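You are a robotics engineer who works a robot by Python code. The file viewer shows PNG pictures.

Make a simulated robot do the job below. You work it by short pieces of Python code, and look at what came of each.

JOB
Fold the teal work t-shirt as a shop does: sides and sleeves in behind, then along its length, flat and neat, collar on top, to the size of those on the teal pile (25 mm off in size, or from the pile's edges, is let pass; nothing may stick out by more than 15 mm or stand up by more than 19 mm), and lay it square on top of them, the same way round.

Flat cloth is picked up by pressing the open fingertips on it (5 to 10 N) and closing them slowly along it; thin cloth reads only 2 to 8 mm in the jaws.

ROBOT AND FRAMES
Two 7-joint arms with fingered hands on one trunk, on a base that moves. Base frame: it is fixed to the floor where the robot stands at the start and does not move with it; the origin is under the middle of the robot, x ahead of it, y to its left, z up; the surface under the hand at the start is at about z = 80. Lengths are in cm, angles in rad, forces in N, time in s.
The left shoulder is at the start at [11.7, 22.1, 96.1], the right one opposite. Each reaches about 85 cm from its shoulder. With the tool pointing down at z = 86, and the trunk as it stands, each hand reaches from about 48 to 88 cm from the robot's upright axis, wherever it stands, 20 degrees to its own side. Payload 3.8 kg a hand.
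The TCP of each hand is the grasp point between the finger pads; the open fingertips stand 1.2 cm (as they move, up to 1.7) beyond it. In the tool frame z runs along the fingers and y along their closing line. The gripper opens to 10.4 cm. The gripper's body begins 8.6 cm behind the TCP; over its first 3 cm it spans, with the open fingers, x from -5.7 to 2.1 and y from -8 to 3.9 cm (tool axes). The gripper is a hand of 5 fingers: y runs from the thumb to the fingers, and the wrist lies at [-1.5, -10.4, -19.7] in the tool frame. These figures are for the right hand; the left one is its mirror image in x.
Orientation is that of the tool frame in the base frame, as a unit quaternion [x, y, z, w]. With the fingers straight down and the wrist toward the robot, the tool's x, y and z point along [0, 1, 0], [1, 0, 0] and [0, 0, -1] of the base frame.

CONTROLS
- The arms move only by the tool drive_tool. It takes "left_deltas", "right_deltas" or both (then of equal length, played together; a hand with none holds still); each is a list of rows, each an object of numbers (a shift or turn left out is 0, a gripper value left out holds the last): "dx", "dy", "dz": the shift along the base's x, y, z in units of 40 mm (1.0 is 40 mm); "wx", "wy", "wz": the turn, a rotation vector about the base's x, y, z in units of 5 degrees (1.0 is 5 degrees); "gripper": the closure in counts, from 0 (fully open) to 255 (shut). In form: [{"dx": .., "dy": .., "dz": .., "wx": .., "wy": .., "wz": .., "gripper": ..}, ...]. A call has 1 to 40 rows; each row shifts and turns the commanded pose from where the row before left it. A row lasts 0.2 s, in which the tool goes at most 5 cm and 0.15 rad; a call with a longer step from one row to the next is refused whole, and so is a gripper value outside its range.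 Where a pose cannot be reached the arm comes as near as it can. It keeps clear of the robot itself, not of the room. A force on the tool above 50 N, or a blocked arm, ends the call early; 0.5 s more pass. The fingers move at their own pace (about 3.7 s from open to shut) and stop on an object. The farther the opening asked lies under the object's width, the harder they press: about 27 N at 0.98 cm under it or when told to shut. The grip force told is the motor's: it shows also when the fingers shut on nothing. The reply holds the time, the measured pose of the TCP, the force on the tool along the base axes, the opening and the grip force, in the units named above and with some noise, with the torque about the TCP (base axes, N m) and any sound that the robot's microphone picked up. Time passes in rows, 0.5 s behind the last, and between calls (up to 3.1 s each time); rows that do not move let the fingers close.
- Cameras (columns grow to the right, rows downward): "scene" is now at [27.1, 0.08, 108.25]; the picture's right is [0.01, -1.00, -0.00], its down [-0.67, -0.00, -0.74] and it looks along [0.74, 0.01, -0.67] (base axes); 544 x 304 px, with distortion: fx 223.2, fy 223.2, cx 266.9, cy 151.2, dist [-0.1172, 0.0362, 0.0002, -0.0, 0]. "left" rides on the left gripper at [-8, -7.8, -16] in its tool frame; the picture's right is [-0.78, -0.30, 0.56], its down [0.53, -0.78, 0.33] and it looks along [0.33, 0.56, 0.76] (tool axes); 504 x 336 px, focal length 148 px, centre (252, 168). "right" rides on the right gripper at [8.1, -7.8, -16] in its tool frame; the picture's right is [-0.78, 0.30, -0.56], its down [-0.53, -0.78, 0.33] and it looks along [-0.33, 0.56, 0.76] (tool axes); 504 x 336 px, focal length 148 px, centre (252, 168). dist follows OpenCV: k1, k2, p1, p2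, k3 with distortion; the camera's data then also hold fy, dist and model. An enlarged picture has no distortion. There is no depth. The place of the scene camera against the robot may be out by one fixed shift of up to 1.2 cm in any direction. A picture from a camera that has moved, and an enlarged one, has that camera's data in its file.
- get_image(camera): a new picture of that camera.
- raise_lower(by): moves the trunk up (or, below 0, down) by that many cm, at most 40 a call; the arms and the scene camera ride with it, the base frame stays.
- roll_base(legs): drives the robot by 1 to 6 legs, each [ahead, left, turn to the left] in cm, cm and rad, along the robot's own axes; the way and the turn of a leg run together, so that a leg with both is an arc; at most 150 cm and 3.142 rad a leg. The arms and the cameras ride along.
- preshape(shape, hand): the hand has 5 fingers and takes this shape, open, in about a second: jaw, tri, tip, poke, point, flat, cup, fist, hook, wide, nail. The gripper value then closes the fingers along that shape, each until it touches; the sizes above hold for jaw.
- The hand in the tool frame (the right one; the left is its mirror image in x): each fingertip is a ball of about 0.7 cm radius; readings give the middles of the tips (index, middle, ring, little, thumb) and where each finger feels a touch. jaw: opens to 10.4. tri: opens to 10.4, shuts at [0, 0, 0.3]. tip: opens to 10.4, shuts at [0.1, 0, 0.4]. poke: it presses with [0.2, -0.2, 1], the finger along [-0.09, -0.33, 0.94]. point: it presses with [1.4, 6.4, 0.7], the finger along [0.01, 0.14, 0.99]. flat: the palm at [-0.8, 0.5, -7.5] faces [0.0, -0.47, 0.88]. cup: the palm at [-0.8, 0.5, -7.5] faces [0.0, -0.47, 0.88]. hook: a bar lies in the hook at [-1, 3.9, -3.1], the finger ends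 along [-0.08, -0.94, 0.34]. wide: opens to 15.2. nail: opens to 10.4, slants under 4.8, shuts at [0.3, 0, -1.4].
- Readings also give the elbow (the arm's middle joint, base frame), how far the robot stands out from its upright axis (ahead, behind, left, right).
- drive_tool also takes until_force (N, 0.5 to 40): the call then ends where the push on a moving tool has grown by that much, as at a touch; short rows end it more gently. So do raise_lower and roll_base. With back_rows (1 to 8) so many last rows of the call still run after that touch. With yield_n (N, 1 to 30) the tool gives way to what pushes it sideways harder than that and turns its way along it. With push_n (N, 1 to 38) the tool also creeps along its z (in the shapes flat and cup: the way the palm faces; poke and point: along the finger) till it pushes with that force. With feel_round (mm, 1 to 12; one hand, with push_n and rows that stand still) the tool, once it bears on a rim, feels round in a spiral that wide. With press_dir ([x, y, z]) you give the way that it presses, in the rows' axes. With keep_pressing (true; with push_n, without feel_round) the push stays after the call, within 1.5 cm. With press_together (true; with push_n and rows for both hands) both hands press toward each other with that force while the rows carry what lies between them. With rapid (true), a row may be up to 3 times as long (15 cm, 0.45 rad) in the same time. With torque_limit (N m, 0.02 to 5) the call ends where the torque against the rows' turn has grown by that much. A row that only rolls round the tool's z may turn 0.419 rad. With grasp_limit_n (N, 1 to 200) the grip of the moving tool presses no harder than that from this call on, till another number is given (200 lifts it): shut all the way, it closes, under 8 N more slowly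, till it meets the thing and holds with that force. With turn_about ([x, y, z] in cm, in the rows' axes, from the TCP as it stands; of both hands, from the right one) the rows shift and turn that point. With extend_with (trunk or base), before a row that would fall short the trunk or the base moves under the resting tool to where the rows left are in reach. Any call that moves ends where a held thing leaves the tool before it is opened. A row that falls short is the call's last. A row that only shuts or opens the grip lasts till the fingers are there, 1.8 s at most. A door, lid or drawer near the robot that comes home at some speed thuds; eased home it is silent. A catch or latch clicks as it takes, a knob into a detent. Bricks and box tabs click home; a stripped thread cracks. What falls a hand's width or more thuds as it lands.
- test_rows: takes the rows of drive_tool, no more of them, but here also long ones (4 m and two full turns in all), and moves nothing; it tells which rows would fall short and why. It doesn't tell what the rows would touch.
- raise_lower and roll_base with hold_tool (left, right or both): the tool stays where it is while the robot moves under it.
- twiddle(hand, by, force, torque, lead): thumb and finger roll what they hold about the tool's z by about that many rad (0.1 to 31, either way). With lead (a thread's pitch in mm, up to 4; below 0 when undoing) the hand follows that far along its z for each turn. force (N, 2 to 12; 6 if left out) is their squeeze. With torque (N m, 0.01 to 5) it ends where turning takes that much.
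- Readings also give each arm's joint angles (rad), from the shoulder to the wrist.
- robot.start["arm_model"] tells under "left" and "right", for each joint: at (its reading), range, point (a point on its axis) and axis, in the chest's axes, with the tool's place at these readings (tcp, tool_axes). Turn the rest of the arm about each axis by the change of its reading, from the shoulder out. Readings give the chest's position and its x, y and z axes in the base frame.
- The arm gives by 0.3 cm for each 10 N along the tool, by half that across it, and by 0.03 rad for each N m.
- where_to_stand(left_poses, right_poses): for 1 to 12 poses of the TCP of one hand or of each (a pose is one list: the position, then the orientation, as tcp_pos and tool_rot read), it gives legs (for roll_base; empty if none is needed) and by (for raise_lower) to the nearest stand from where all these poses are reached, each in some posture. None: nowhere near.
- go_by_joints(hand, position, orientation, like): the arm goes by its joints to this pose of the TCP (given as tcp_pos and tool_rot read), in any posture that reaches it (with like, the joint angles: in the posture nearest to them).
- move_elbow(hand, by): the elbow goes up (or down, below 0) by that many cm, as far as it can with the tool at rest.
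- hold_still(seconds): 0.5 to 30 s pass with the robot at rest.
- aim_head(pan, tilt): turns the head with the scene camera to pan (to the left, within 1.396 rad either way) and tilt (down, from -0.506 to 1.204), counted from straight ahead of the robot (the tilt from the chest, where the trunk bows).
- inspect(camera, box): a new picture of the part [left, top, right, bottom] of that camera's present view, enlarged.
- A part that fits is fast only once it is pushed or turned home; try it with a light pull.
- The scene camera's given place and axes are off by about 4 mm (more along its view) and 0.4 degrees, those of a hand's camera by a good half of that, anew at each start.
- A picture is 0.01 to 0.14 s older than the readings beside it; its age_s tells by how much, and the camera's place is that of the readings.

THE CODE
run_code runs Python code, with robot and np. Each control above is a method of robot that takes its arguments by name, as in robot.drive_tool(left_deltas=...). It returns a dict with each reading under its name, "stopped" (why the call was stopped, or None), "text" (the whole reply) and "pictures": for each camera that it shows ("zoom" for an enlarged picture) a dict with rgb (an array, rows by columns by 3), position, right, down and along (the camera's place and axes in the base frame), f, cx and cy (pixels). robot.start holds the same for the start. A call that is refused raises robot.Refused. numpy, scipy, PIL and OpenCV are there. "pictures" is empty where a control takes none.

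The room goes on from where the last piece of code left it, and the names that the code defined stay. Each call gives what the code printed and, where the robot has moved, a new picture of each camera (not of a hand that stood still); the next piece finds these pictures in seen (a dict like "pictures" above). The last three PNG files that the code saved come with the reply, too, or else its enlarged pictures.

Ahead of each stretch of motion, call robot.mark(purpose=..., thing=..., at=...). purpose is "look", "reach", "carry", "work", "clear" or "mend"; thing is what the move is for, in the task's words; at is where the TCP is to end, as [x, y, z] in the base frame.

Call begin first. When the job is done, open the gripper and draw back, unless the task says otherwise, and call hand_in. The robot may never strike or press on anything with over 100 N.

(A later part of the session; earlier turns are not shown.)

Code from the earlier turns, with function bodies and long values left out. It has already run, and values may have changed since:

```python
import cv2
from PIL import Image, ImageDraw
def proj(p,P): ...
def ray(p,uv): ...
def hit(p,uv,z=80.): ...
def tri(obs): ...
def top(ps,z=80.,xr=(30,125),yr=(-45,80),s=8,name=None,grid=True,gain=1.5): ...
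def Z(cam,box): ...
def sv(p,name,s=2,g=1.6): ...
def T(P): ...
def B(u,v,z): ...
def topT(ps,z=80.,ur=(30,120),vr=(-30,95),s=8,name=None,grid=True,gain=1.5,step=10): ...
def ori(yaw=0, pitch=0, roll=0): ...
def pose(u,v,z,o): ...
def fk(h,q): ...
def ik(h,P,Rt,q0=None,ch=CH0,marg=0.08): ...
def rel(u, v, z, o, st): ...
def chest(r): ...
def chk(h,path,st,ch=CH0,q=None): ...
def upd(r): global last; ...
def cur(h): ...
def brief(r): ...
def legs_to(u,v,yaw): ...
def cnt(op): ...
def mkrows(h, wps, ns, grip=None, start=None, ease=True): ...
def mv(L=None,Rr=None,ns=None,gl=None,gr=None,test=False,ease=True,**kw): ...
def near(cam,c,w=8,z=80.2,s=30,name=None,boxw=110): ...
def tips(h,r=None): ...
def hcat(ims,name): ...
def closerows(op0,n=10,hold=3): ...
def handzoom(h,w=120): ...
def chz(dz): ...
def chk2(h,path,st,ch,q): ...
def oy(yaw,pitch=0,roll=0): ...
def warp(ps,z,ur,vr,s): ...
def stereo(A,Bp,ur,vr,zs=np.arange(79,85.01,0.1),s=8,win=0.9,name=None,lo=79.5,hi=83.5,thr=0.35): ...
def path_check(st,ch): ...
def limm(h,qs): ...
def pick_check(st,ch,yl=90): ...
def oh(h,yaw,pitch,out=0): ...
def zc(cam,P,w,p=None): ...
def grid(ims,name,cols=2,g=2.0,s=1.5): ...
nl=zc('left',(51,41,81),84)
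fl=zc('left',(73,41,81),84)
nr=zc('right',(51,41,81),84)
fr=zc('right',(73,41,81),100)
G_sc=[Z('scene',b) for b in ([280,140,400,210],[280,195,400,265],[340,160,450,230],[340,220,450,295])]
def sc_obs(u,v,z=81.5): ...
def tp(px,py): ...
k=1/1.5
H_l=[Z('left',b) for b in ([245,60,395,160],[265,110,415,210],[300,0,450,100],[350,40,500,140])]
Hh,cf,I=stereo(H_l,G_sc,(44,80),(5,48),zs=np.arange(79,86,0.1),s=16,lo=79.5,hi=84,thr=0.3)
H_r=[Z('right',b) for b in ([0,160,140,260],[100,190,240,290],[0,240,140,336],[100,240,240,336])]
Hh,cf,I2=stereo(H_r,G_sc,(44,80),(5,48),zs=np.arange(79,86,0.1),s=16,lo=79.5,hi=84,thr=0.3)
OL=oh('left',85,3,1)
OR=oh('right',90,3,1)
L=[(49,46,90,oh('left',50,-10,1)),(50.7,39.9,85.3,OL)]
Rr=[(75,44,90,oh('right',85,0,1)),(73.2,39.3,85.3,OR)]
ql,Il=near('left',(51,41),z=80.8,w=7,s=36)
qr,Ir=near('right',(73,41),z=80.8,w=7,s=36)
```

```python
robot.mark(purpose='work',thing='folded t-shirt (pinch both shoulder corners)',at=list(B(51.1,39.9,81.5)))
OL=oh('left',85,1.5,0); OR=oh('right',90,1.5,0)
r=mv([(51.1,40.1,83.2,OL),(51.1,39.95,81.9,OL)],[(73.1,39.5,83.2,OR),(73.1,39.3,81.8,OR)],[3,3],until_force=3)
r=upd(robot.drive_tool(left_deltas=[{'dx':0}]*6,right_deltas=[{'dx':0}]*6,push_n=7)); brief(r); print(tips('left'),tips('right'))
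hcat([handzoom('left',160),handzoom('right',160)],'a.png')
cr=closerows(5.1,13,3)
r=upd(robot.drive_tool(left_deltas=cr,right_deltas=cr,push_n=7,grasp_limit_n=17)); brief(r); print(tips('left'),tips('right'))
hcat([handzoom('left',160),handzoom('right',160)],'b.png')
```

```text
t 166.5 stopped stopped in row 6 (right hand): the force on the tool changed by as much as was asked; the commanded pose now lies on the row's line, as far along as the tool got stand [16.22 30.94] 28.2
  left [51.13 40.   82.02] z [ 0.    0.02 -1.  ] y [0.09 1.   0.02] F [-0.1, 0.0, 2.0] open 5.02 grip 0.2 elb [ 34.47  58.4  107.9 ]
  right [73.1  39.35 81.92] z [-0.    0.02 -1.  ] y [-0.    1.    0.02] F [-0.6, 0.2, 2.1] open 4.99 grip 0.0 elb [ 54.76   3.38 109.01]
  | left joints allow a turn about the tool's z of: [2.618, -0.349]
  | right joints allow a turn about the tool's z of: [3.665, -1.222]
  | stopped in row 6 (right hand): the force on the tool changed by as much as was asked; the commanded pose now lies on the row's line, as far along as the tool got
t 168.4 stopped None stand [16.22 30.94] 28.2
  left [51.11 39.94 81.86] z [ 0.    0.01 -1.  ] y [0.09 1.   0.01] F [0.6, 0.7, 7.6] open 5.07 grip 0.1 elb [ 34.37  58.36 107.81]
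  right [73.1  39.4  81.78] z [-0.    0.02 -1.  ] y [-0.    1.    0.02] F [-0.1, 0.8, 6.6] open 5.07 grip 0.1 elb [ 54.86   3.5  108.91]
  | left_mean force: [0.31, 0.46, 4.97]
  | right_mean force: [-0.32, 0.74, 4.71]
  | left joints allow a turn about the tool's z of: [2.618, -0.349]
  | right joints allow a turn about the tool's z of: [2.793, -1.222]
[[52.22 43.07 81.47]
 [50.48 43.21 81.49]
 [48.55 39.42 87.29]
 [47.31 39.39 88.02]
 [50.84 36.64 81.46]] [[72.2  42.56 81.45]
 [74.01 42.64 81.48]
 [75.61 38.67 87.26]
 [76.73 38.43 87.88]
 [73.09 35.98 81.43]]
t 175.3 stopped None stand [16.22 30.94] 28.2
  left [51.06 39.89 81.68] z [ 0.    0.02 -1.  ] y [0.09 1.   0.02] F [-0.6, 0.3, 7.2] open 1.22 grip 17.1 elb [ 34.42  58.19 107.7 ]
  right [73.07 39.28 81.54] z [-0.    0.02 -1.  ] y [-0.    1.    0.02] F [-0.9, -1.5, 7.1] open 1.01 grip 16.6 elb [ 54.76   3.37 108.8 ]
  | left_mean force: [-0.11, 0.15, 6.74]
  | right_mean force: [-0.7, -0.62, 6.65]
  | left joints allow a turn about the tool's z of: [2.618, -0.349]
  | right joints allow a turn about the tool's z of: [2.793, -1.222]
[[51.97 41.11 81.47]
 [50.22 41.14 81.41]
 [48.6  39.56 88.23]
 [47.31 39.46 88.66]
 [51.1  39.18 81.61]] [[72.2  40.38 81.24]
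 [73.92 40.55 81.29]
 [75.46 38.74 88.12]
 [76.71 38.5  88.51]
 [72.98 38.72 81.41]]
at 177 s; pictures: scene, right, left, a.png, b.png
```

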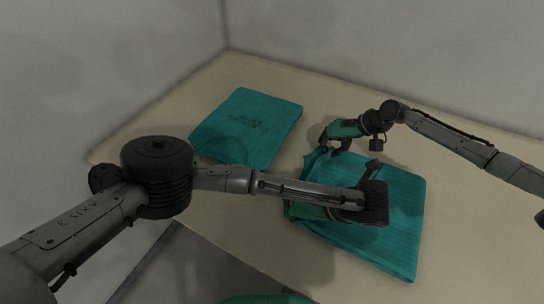

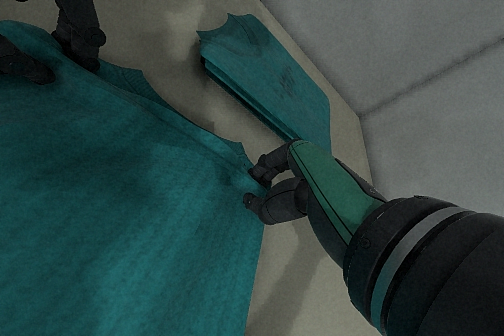

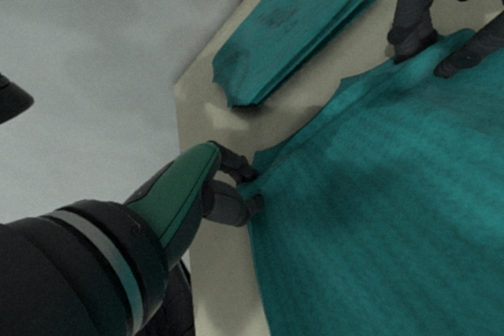

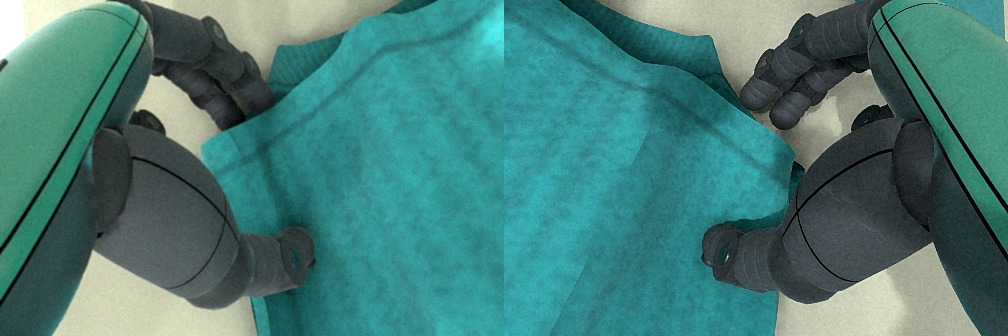

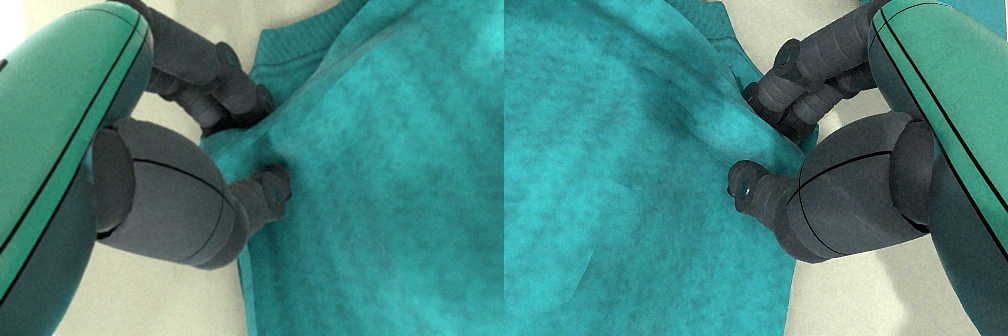

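```python
robot.mark(purpose='carry',thing='folded t-shirt',at=list(B(58,79,86)))
r=mv([(51.06,39.7,84,oh('left',85,0)),(51.06,38.5,91,oh('left',85,-6))],[(73.1,39.1,84,oh('right',90,0)),(73.1,37.9,91,oh('right',90,-6))],[5,7])
qs=Z('scene',[270,100,440,290]); sv(qs,'a.png',g=1.8)
grid([Z('left',[190,20,500,230]),Z('right',[0,10,310,220])],'b.png',s=1.6)
```

```text
t 181.1 stopped None stand [16.22 30.94] 28.2
  left [51.11 38.56 90.78] z [-0.01 -0.1  -0.99] y [ 0.08  0.99 -0.1 ] F [0.3, -0.1, -0.4] open 1.17 grip 17.2 elb [ 36.19  60.57 114.12]
  right [73.18 37.96 90.58] z [ 0.  -0.1 -1. ] y [ 0.   1.  -0.1] F [-0.7, -0.1, -0.6] open 0.99 grip 16.8 elb [ 55.92   2.42 112.8 ]
  | left joints allow a turn about the tool's z of: [2.269, -0.349]
  | right joints allow a turn about the tool's z of: [3.665, -1.571]
at 181 s; pictures: scene, right, left, a.png, b.png
```

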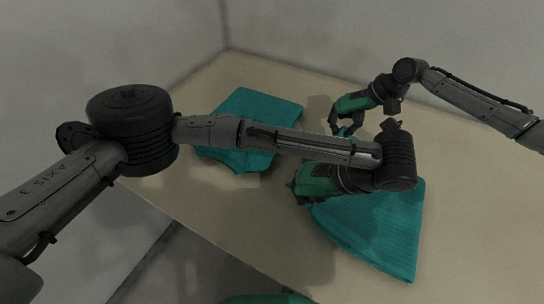

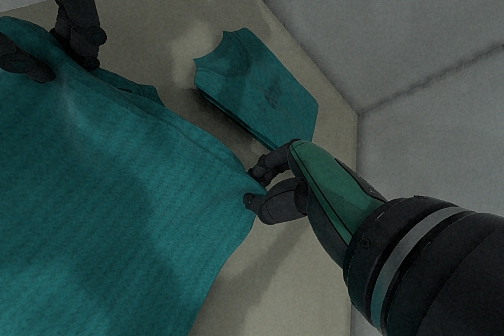

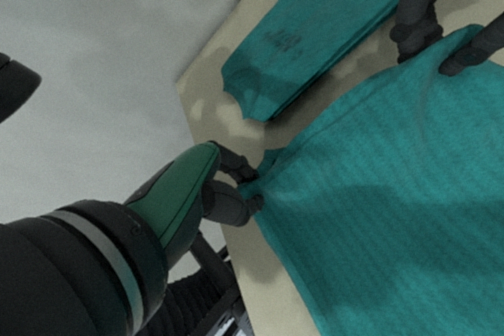

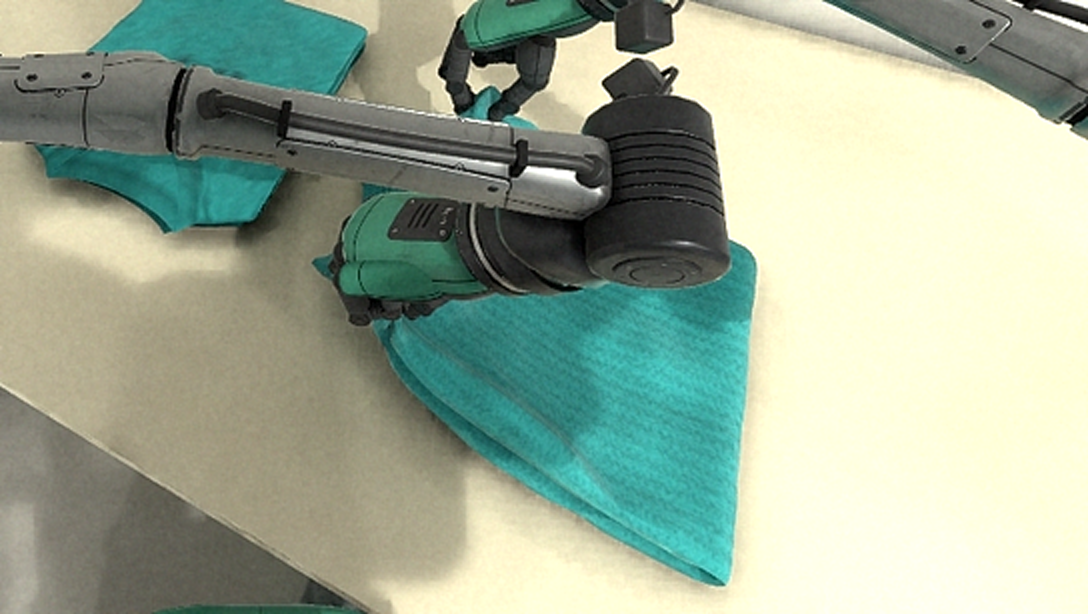

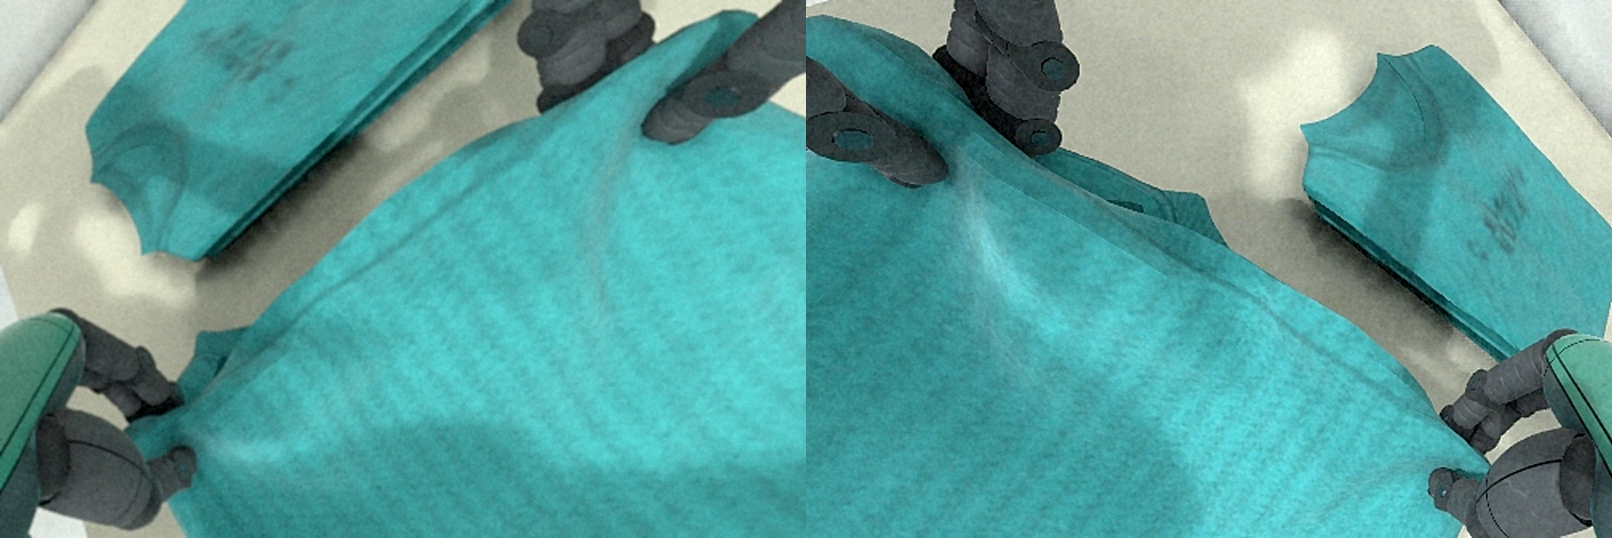

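```python
q1=Z('scene',[300,105,390,165]); q2=Z('scene',[275,150,345,215]); q3=Z('right',[220,150,304,230]); q4=Z('left',[360,10,500,110])
for P in [(69.6,42,88.5),(69.6,42,86),(69.6,43,83),(69.6,47,80),(76,41,80.5),(54,43,88)]: print(P,np.round(proj(qs,B(*P))*2),np.round(proj(q1,B(*P))*1.5))
grid([q1,q2,q3,q4],'a.png')
```

```text
(69.6, 42, 88.5) [427. 138.] [234. 293.]
(69.6, 42, 86) [422. 156.] [221. 337.]
(69.6, 43, 83) [406. 172.] [182. 378.]
(69.6, 47, 80) [364. 176.] [ 76. 388.]
(76, 41, 80.5) [441. 152.] [269. 328.]
(54, 43, 88) [348. 269.] [ 37. 621.]
at 181 s; pictures: a.png
```

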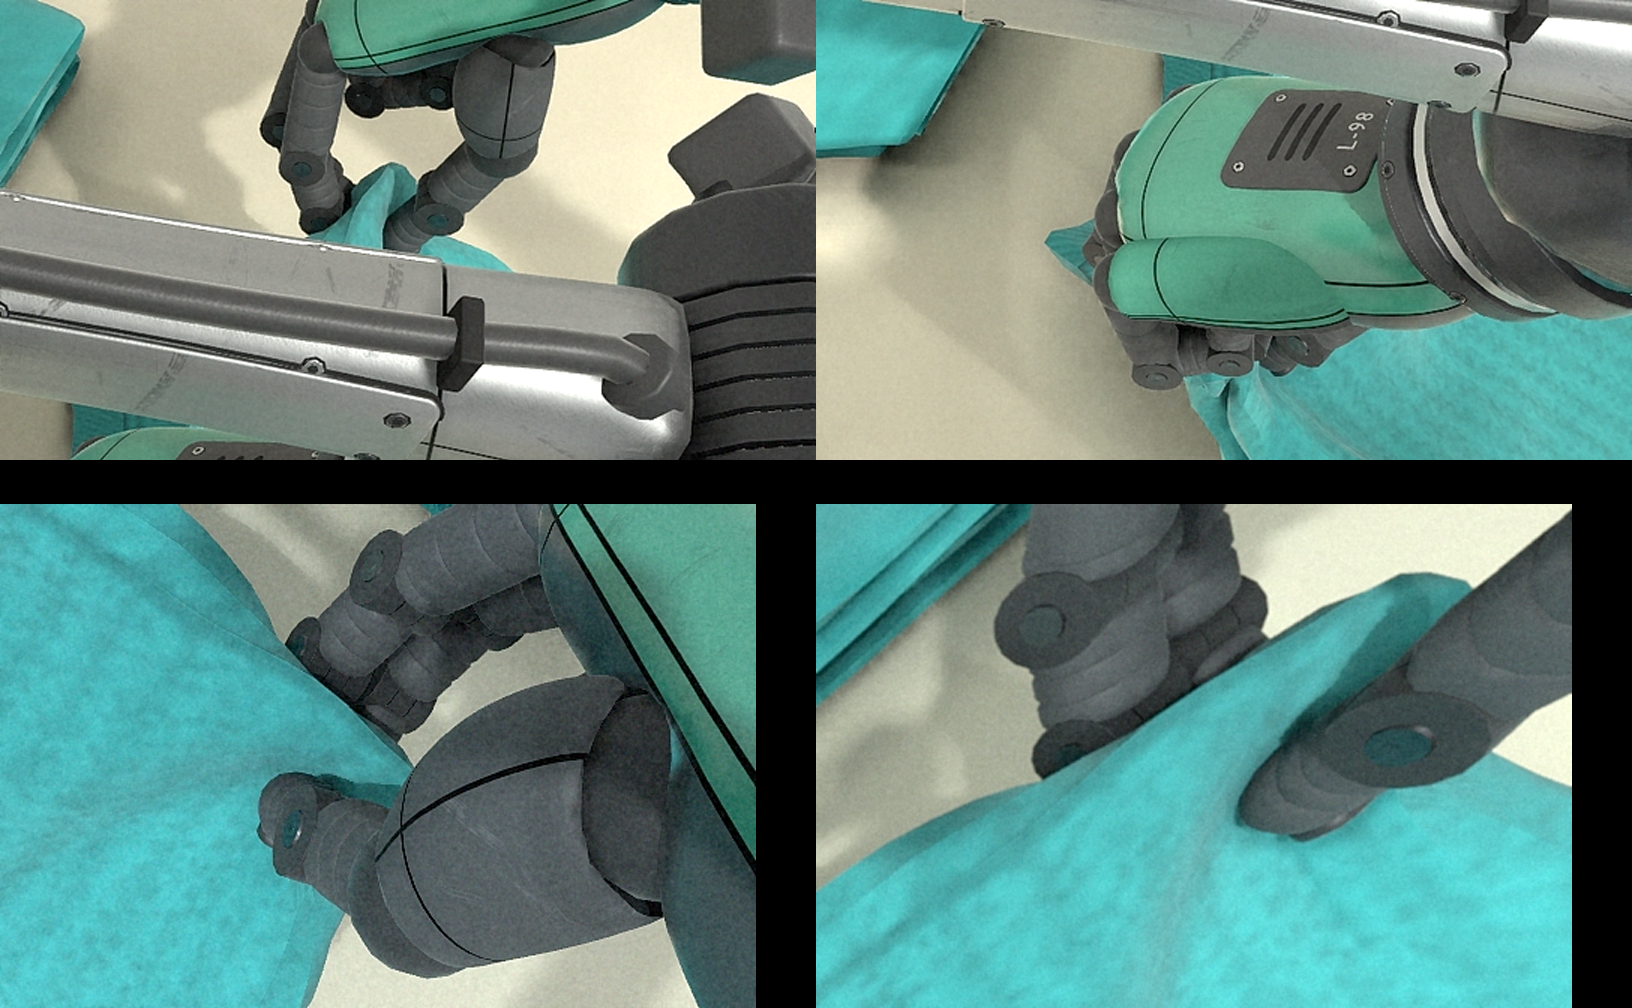

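```python
qR=Z('right',[60,60,300,220]); qL=Z('left',[240,20,480,200]); qS=Z('scene',[280,115,380,200])
def mark(p,Ps,g=2.2,s=2):
    im=Image.fromarray(cv2.resize(np.clip(p['rgb']*g,0,255).astype(np.uint8),None,fx=s,fy=s,interpolation=cv2.INTER_CUBIC)); d=ImageDraw.Draw(im)
    for P,c in Ps:
        x,y=proj(p,B(*P))*s; d.ellipse([x-3,y-3,x+3,y+3],fill=c)
    return im
flat=[((u,v+2,80),'red') for u,v in [(69.6,45.3),(68,43.9),(66,43.2),(62,42.9),(58,43.3),(55.5,44.3),(53.9,45.8),(71,44),(73,43),(76.3,41.5)]]
up=[((u,v-3,87.5),'yellow') for u,v in [(69.6,45.3),(68,43.9),(66,43.2),(62,42.9),(58,43.3),(55.5,44.3),(53.9,45.8)]]
mark(qR,flat+up).save('a.png'); mark(qL,flat+up).save('b.png'); mark(qS,flat+up).save('c.png')
```

```text
at 181 s; pictures: a.png, b.png, c.png
```

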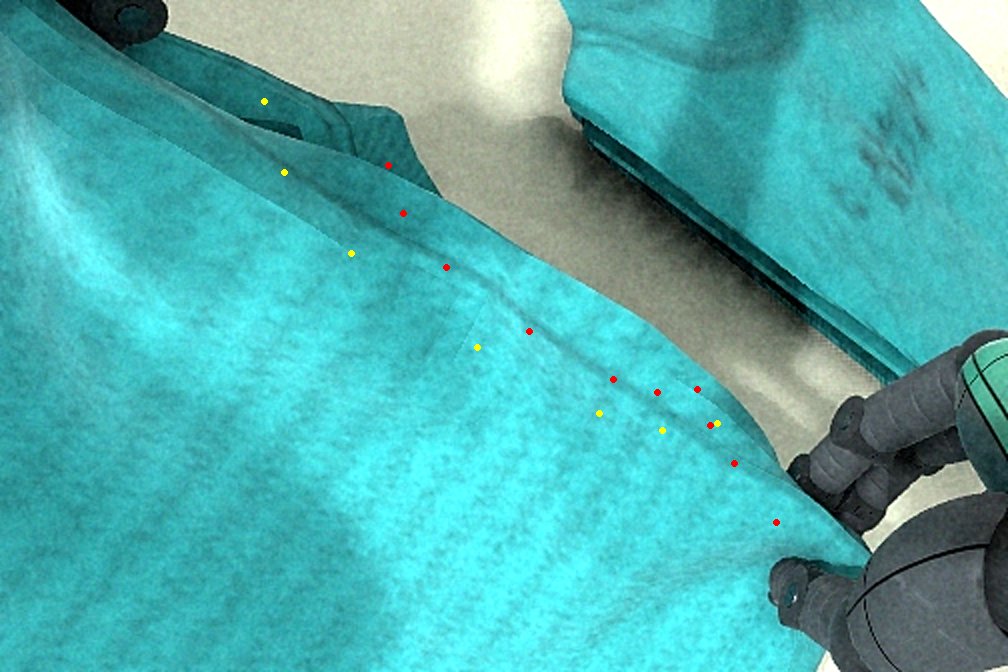

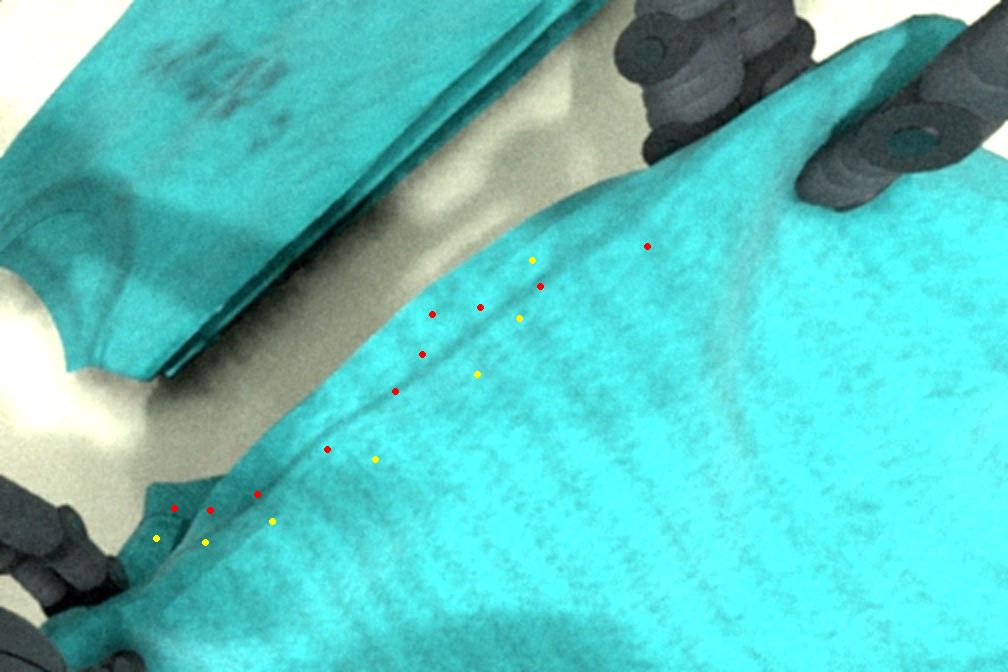

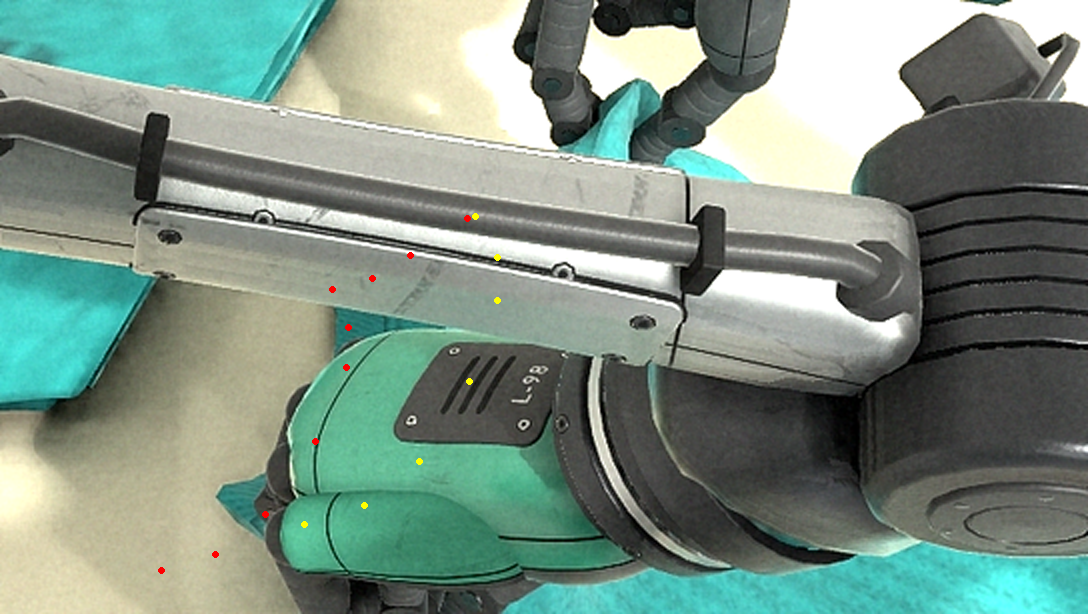

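```python
X,e=tri([(qR,np.array([400,112])/2),(qL,np.array([148,485])/2),(qS,np.array([218,493])/2)]); print(T(X),e)
X,e=tri([(qR,np.array([400,112])/2),(qL,np.array([148,485])/2)]); print(T(X),e)
for zz in (80,82,84,86,88): print(zz,T(hit(qS,(334/2,312/2),zz)))
sv(Z('scene',[305,152,345,175]),'a.png',g=2.5)
grid([Z('right',[150,200,300,336]),Z('right',[0,40,130,130])],'b.png')
```

```text
[54.83 46.43 85.49] [array([-6.9, -3. ]), array([ 3.5, -2. ]), array([-2.4, -1.3])]
[53.87 48.55 82.53] [array([-0.2,  0.3]), array([-0.1, -0.2])]
80 [68.49 46.77 80.  ]
82 [66.93 46.39 82.  ]
84 [65.37 46.01 84.  ]
86 [63.82 45.63 86.  ]
88 [62.26 45.24 88.  ]
at 181 s; pictures: a.png, b.png
```

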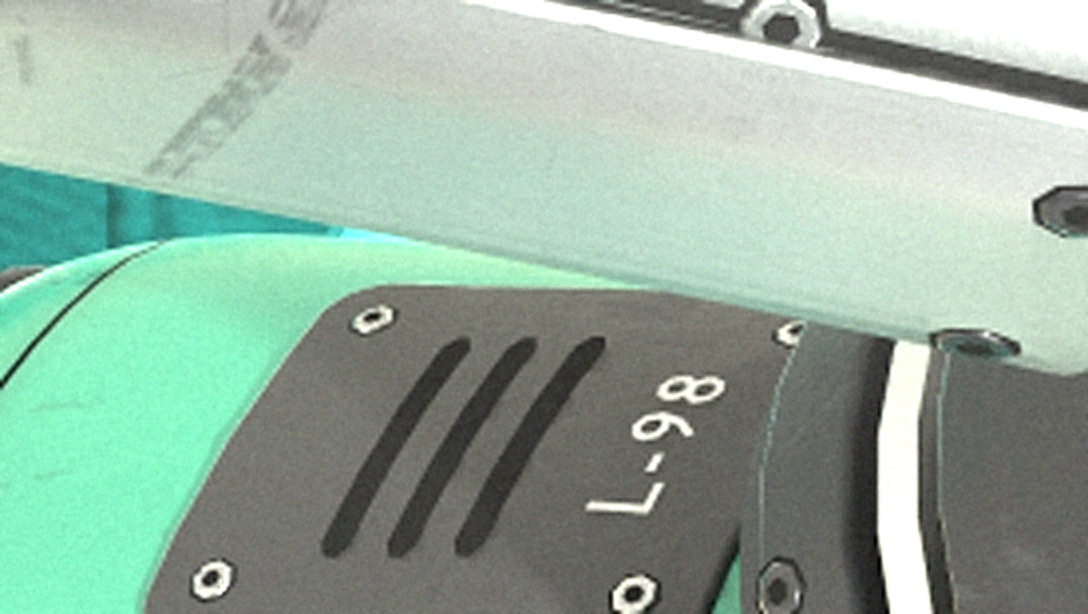

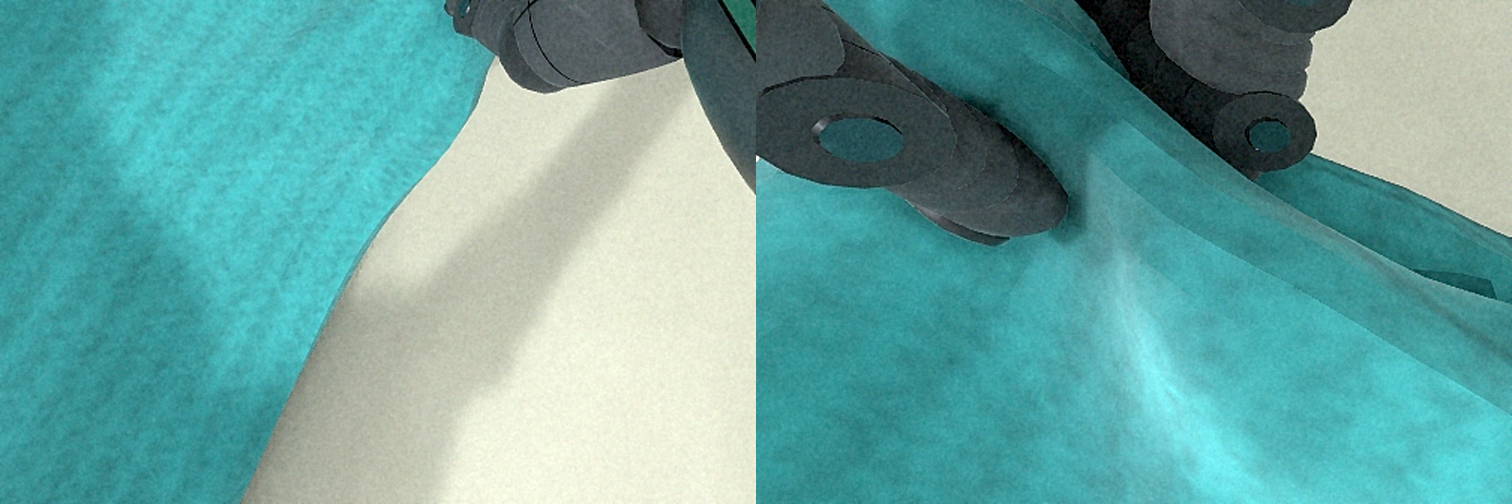

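```python
X,e=tri([(qR,np.array([335,102])/2),(qL,np.array([143,518])/2)]); print('seam',T(X),e)
def plane(p,a,b):
    o,d1=ray(p,np.array(a)/2); _,d2=ray(p,np.array(b)/2); n=np.cross(d1,d2); return n/np.linalg.norm(n)
d=np.cross(plane(qR,(335,102),(165,33)),plane(qL,(143,518),(121,555))); d/=np.linalg.norm(d); d*=np.sign(d[2]); print('dir',T(d),'corner',T(X+4.8*d), tips('left'))
grid([Z('scene',[286,178,336,215]),Z('left',[232,140,316,210]),Z('right',[50,30,170,110])],'a.png')
```

```text
seam [52.94 46.45 83.67] [array([-0.5,  0.7]), array([-0.4, -0.5])]
dir [-0.59 -0.63  0.5 ] corner [50.1  43.42 86.08] [[52.01 39.75 90.41]
 [50.25 39.72 90.5 ]
 [48.73 39.03 97.35]
 [47.45 38.97 97.81]
 [51.15 37.85 90.79]]
at 181 s; pictures: a.png
```

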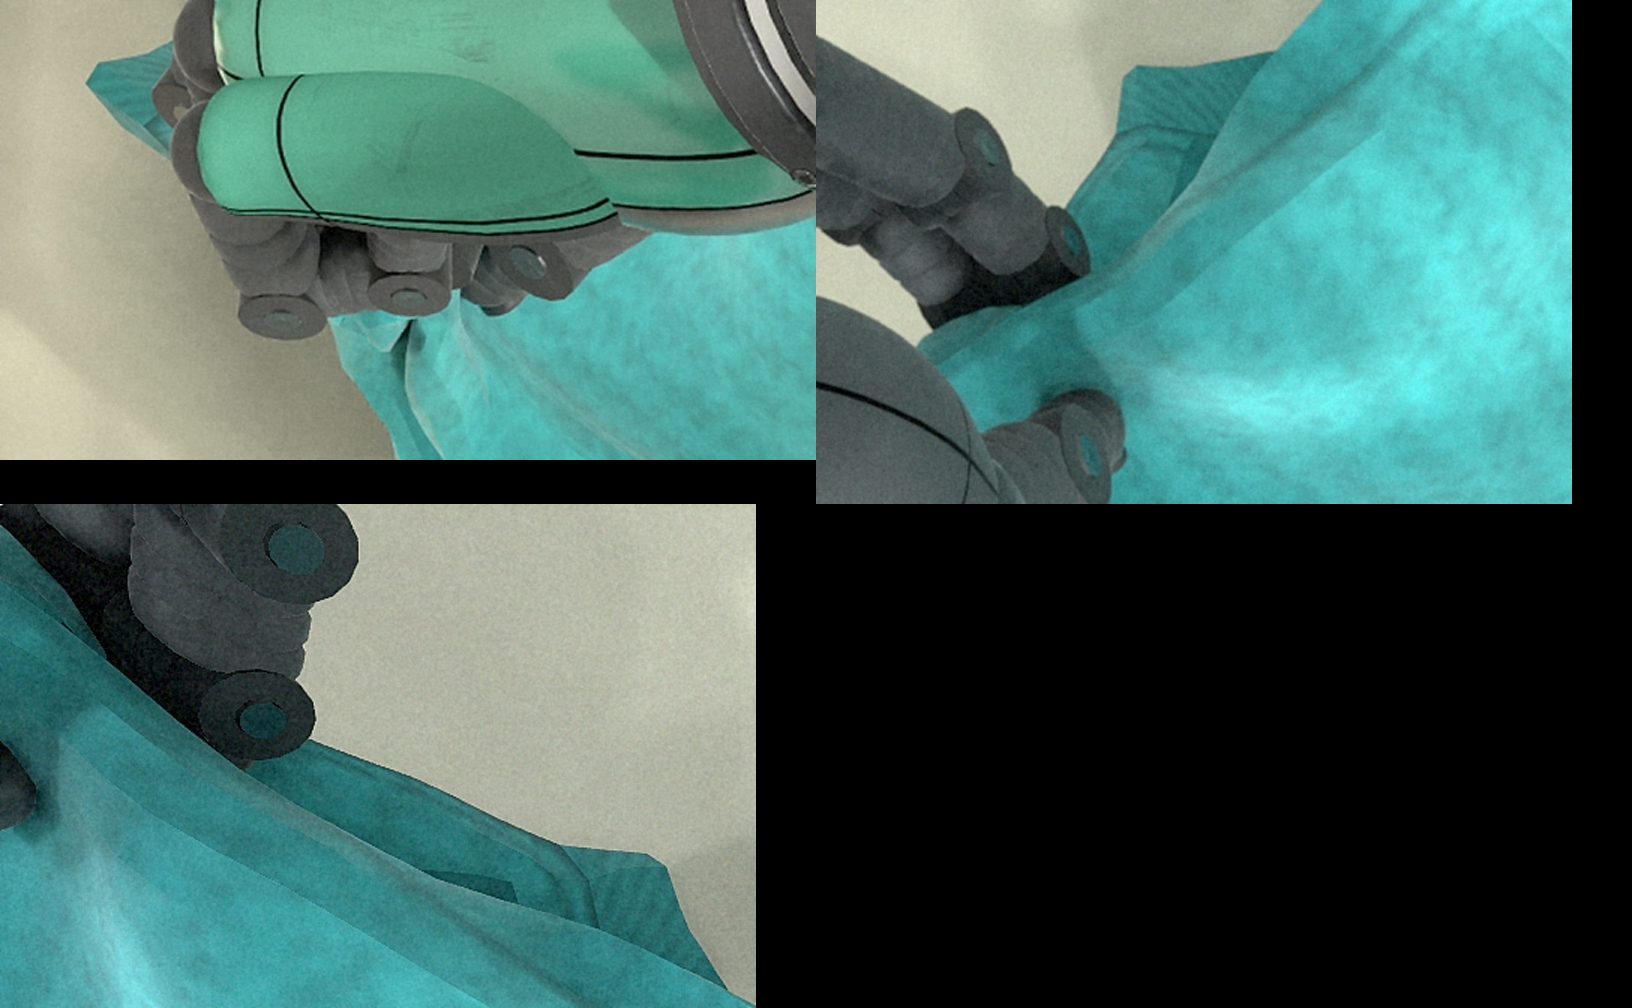

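```python
robot.mark(purpose='mend',thing='folded t-shirt (far shoulder corner, grip anew)',at=list(B(72.5,40,81.6)))
r=mv([(51.1,39.4,85,oh('left',85,-2)),(51.1,39.8,82.9,oh('left',85,-2))],[(73.1,38.7,85,oh('right',90,-2)),(73.1,39.0,82.9,oh('right',90,-3))],[6,4])
r=mv(None,[(73.1,39.2,83.3,oh('right',90,-3.5)),(72.6,40.2,85.3,oh('right',90,-3.5))],[6,6],gr=cnt(6.2)); print(tips('right'))
qr,Ir=near('right',(72,42),z=80.3,w=8,s=36,boxw=130)
hcat([Ir,qr],'a.png')
grid([Z('left',[230,0,504,190]),Z('scene',[270,100,440,290])],'b.png')
```

```text
t 183.9 stopped None stand [16.22 30.94] 28.2
  left [51.11 39.8  82.88] z [-0.   -0.03 -1.  ] y [ 0.09  1.   -0.03] F [0.1, 0.2, 0.6] open 1.2 grip 17.1 elb [ 34.02  59.32 107.6 ]
  right [73.03 38.97 82.96] z [-0.   -0.05 -1.  ] y [-0.    1.   -0.05] F [-0.3, 0.1, 0.0] open 0.99 grip 16.9 elb [ 55.31   3.69 109.71]
  | left joints allow a turn about the tool's z of: [2.618, -0.349]
  | right joints allow a turn about the tool's z of: [3.491, -1.222]
t 186.9 stopped None stand [16.22 30.94] 28.2
  left [51.13 39.81 82.85] z [-0.   -0.03 -1.  ] y [ 0.09  1.   -0.03] F [-0.1, 0.2, 0.6] open 1.2 grip 16.7 elb [ 34.02  59.32 107.6 ]
  right [72.68 40.24 85.25] z [ 0.   -0.07 -1.  ] y [ 0.01  1.   -0.07] F [-0.8, -0.1, -0.3] open 6.32 grip 0.1 elb [ 55.72   4.09 110.39]
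  | right joints allow a turn about the tool's z of: [3.491, -1.222]
[[71.8  44.02 84.62]
 [73.6  43.94 84.57]
 [75.12 39.94 90.82]
 [76.36 39.83 91.5 ]
 [72.68 36.38 85.21]]
at 187 s; pictures: scene, right, left, a.png, b.png
```

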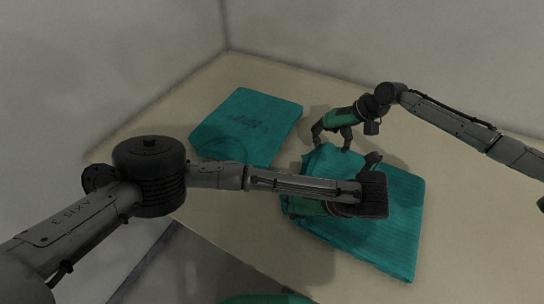

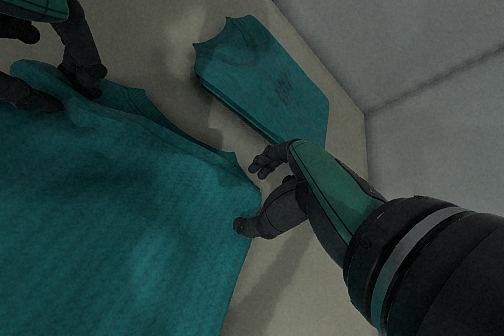

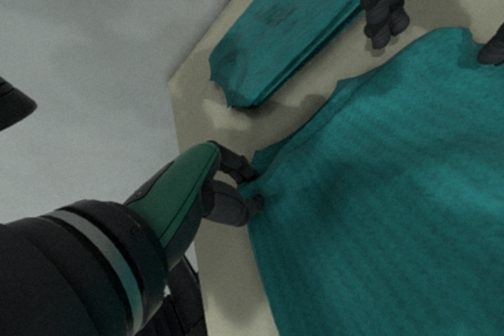

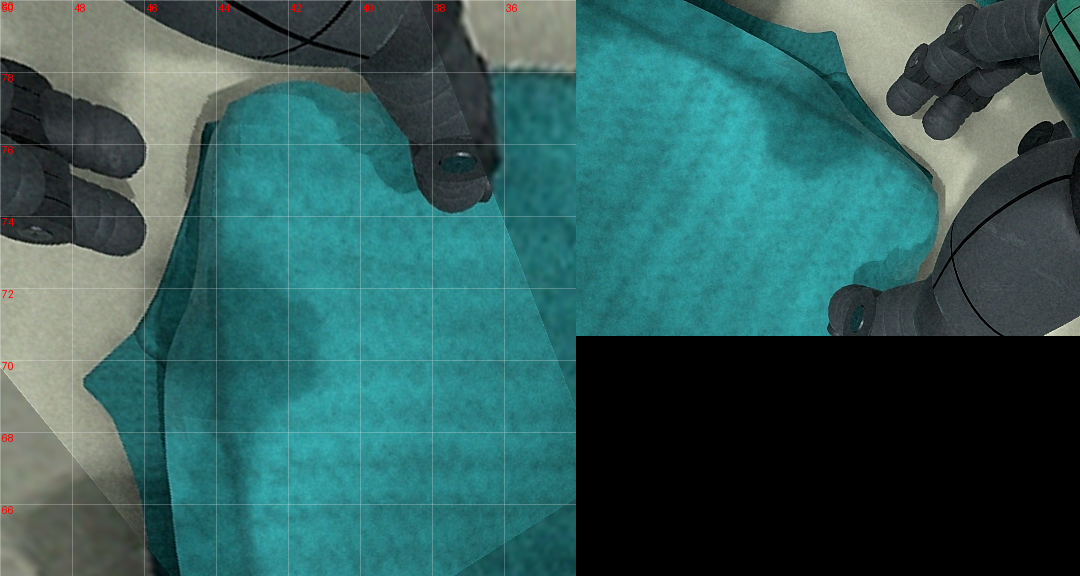

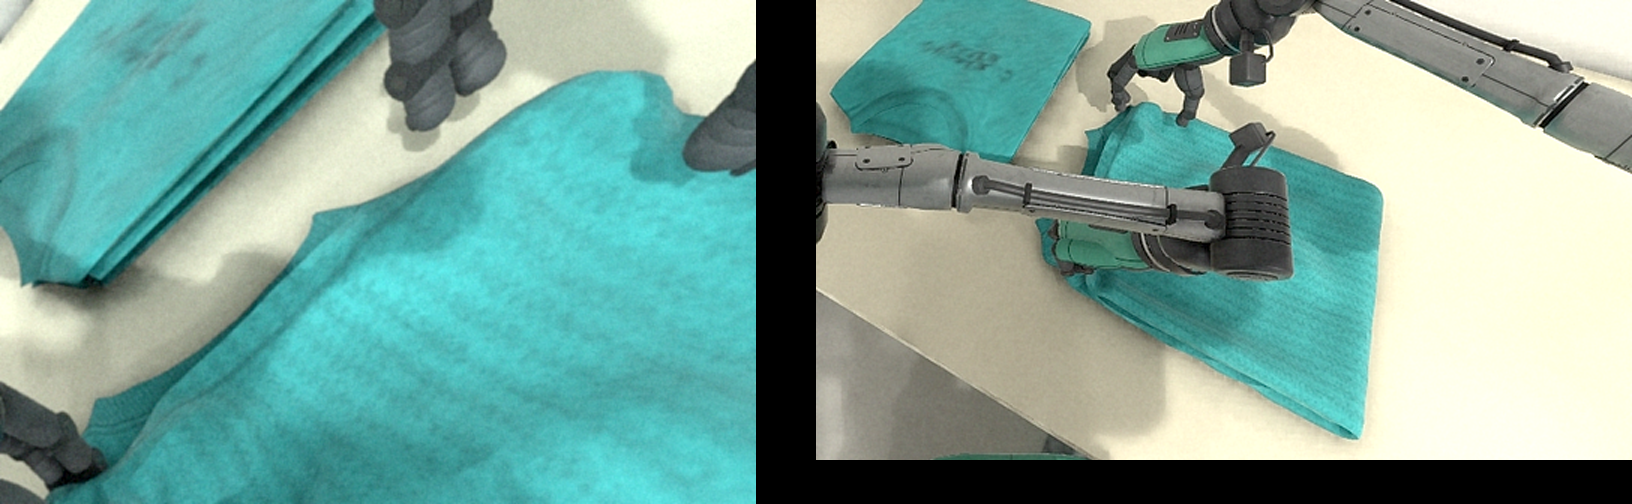

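```python
OR=oh('right',90,-2,0)
r=mv(None,[(72.3,40.4,83.2,OR),(72.3,40.2,81.9,OR)],[3,3],until_force=3)
r=upd(robot.drive_tool(right_deltas=[{'dx':0}]*7,push_n=9)); brief(r); print(tips('right')); print(r['right_fingertips'])
print([l for l in r['text'].split('\n') if 'right' in l])
qr,Ir=near('right',(72,42),z=80.3,w=8,s=36,boxw=130)
hcat([Ir,qr],'a.png')
grid([Z('left',[330,20,480,130]),Z('scene',[295,120,365,170])],'b.png')
```

```text
t 189.1 stopped None stand [16.22 30.94] 28.2
  left [51.13 39.82 82.85] z [-0.   -0.03 -1.  ] y [ 0.09  1.   -0.03] F [0.0, 0.3, 0.5] open 1.2 grip 17.2 elb [ 34.02  59.32 107.6 ]
  right [72.25 40.2  81.88] z [-0.01 -0.03 -1.  ] y [-0.    1.   -0.03] F [-0.2, 0.4, 0.7] open 6.29 grip 0.1 elb [ 55.09   4.25 108.91]
  | right joints allow a turn about the tool's z of: [2.793, -1.222]
t 191.5 stopped None stand [16.22 30.94] 28.2
  left [51.05 39.82 82.85] z [-0.   -0.03 -1.  ] y [ 0.09  1.   -0.03] F [0.2, 0.2, 0.5] open 1.2 grip 17.0 elb [ 34.02  59.32 107.6 ]
  right [72.21 40.24 81.45] z [-0.   -0.04 -1.  ] y [-0.    1.   -0.04] F [-0.8, 0.0, 10.1] open 6.37 grip 7.6 elb [ 55.13   4.47 108.71]
  | left_mean force: [0.03, 0.17, 0.5]
  | right_mean force: [-0.45, 0.34, 6.8]
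  | right joints allow a turn about the tool's z of: [2.618, -1.222]
[[71.31 44.03 80.93]
 [73.12 43.96 80.93]
 [74.68 39.8  87.  ]
 [75.92 39.68 87.66]
 [72.23 36.38 81.31]]
[[0.9, 3.81, 0.37], [-0.91, 3.74, 0.37], [-2.47, -0.66, -5.53], [-3.71, -0.81, -6.19], [-0.02, -3.85, 0.3]]
['right_tcp_pos: [79.72, 21.85, 81.45]', 'right_tool_rot: [0.12, 0.993, -0.02, -0.003]', 'right_wrist_force: [-0.8, 0.0, 10.1]', 'right_mean force: [-0.45, 0.34, 6.8]', 'right_wrist_torque: [-0.4, -0.02, -0.05]', 'right_opening: 6.37', 'right_finger_force: 7.6', 'right_shape: tri', 'right_fingertips: [[0.9, 3.81, 0.37], [-0.91, 3.74, 0.37], [-2.47, -0.66, -5.53], [-3.71, -0.81, -6.19], [-0.02, -3.85, 0.3]]', 'right_joint angles: [1.016, 0.815, -1.208, 1.4, 1.56, -0.888, -0.707]', 'right_elbow: [54.6, -8.81, 108.71]', "right joints allow a turn about the tool's z of: [2.618, -1.222]"]
at 192 s; pictures: scene, right, a.png, b.png
```

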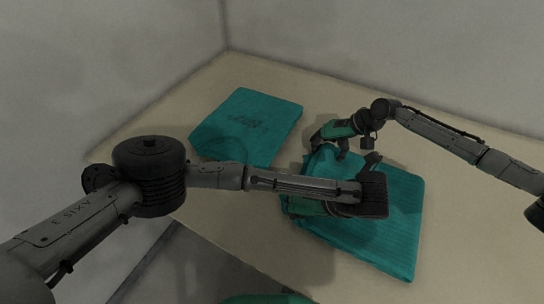

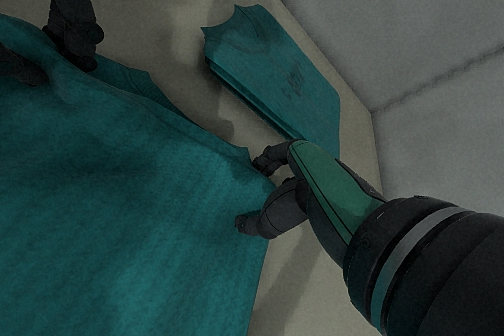

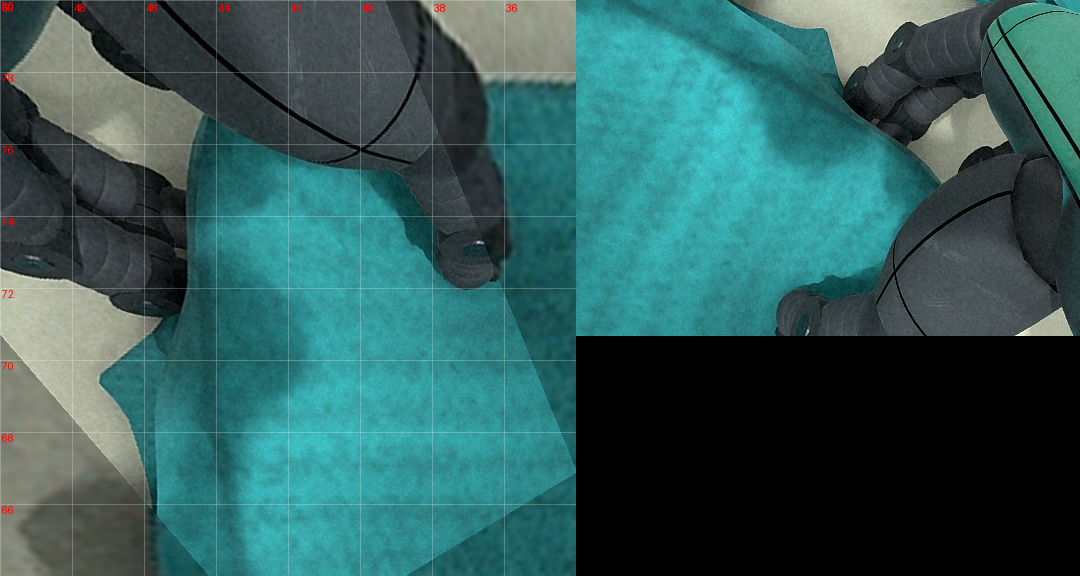

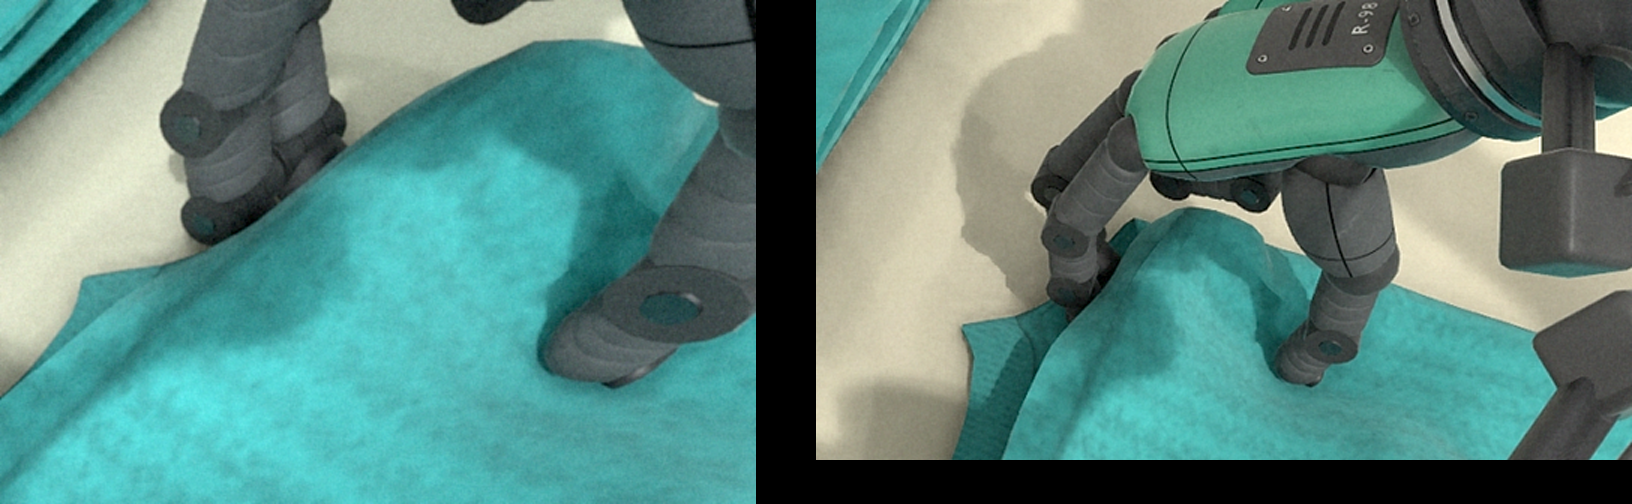

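```python
n=15
rows=mkrows('right',[(72.2,38.6,81.45,oh('right',90,-6,0))],[n],ease=False)
for rw,g in zip(rows,np.linspace(cnt(6.3),255,n+1)[1:]): rw['gripper']=float(g); rw['dz']=0.
rows+= [{'gripper':255.}]*3
r=upd(robot.drive_tool(right_deltas=rows,push_n=8,grasp_limit_n=18)); brief(r); print(tips('right'))
grid([Z('left',[330,20,480,130]),Z('scene',[295,120,365,170]),handzoom('right',160),Z('scene',[270,100,440,290])],'b.png')
```

```text
t 195.9 stopped None stand [16.22 30.94] 28.2
  left [51.05 39.83 82.86] z [-0.   -0.03 -1.  ] y [ 0.09  1.   -0.03] F [-0.1, 0.0, 0.5] open 1.2 grip 17.2 elb [ 34.02  59.32 107.6 ]
  right [72.17 38.61 81.32] z [-0.   -0.09 -1.  ] y [-0.    1.   -0.09] F [-0.4, 1.9, 8.1] open 1.48 grip 17.8 elb [ 55.06   3.95 109.09]
  | left_mean force: [0.01, 0.06, 0.44]
  | right_mean force: [-0.03, 1.78, 7.48]
  | right joints allow a turn about the tool's z of: [2.967, -1.222]
[[71.38 39.87 80.95]
 [73.12 39.86 81.  ]
 [74.62 38.83 87.99]
 [75.95 38.73 88.33]
 [72.07 38.02 81.37]]
at 196 s; pictures: scene, right, b.png
```

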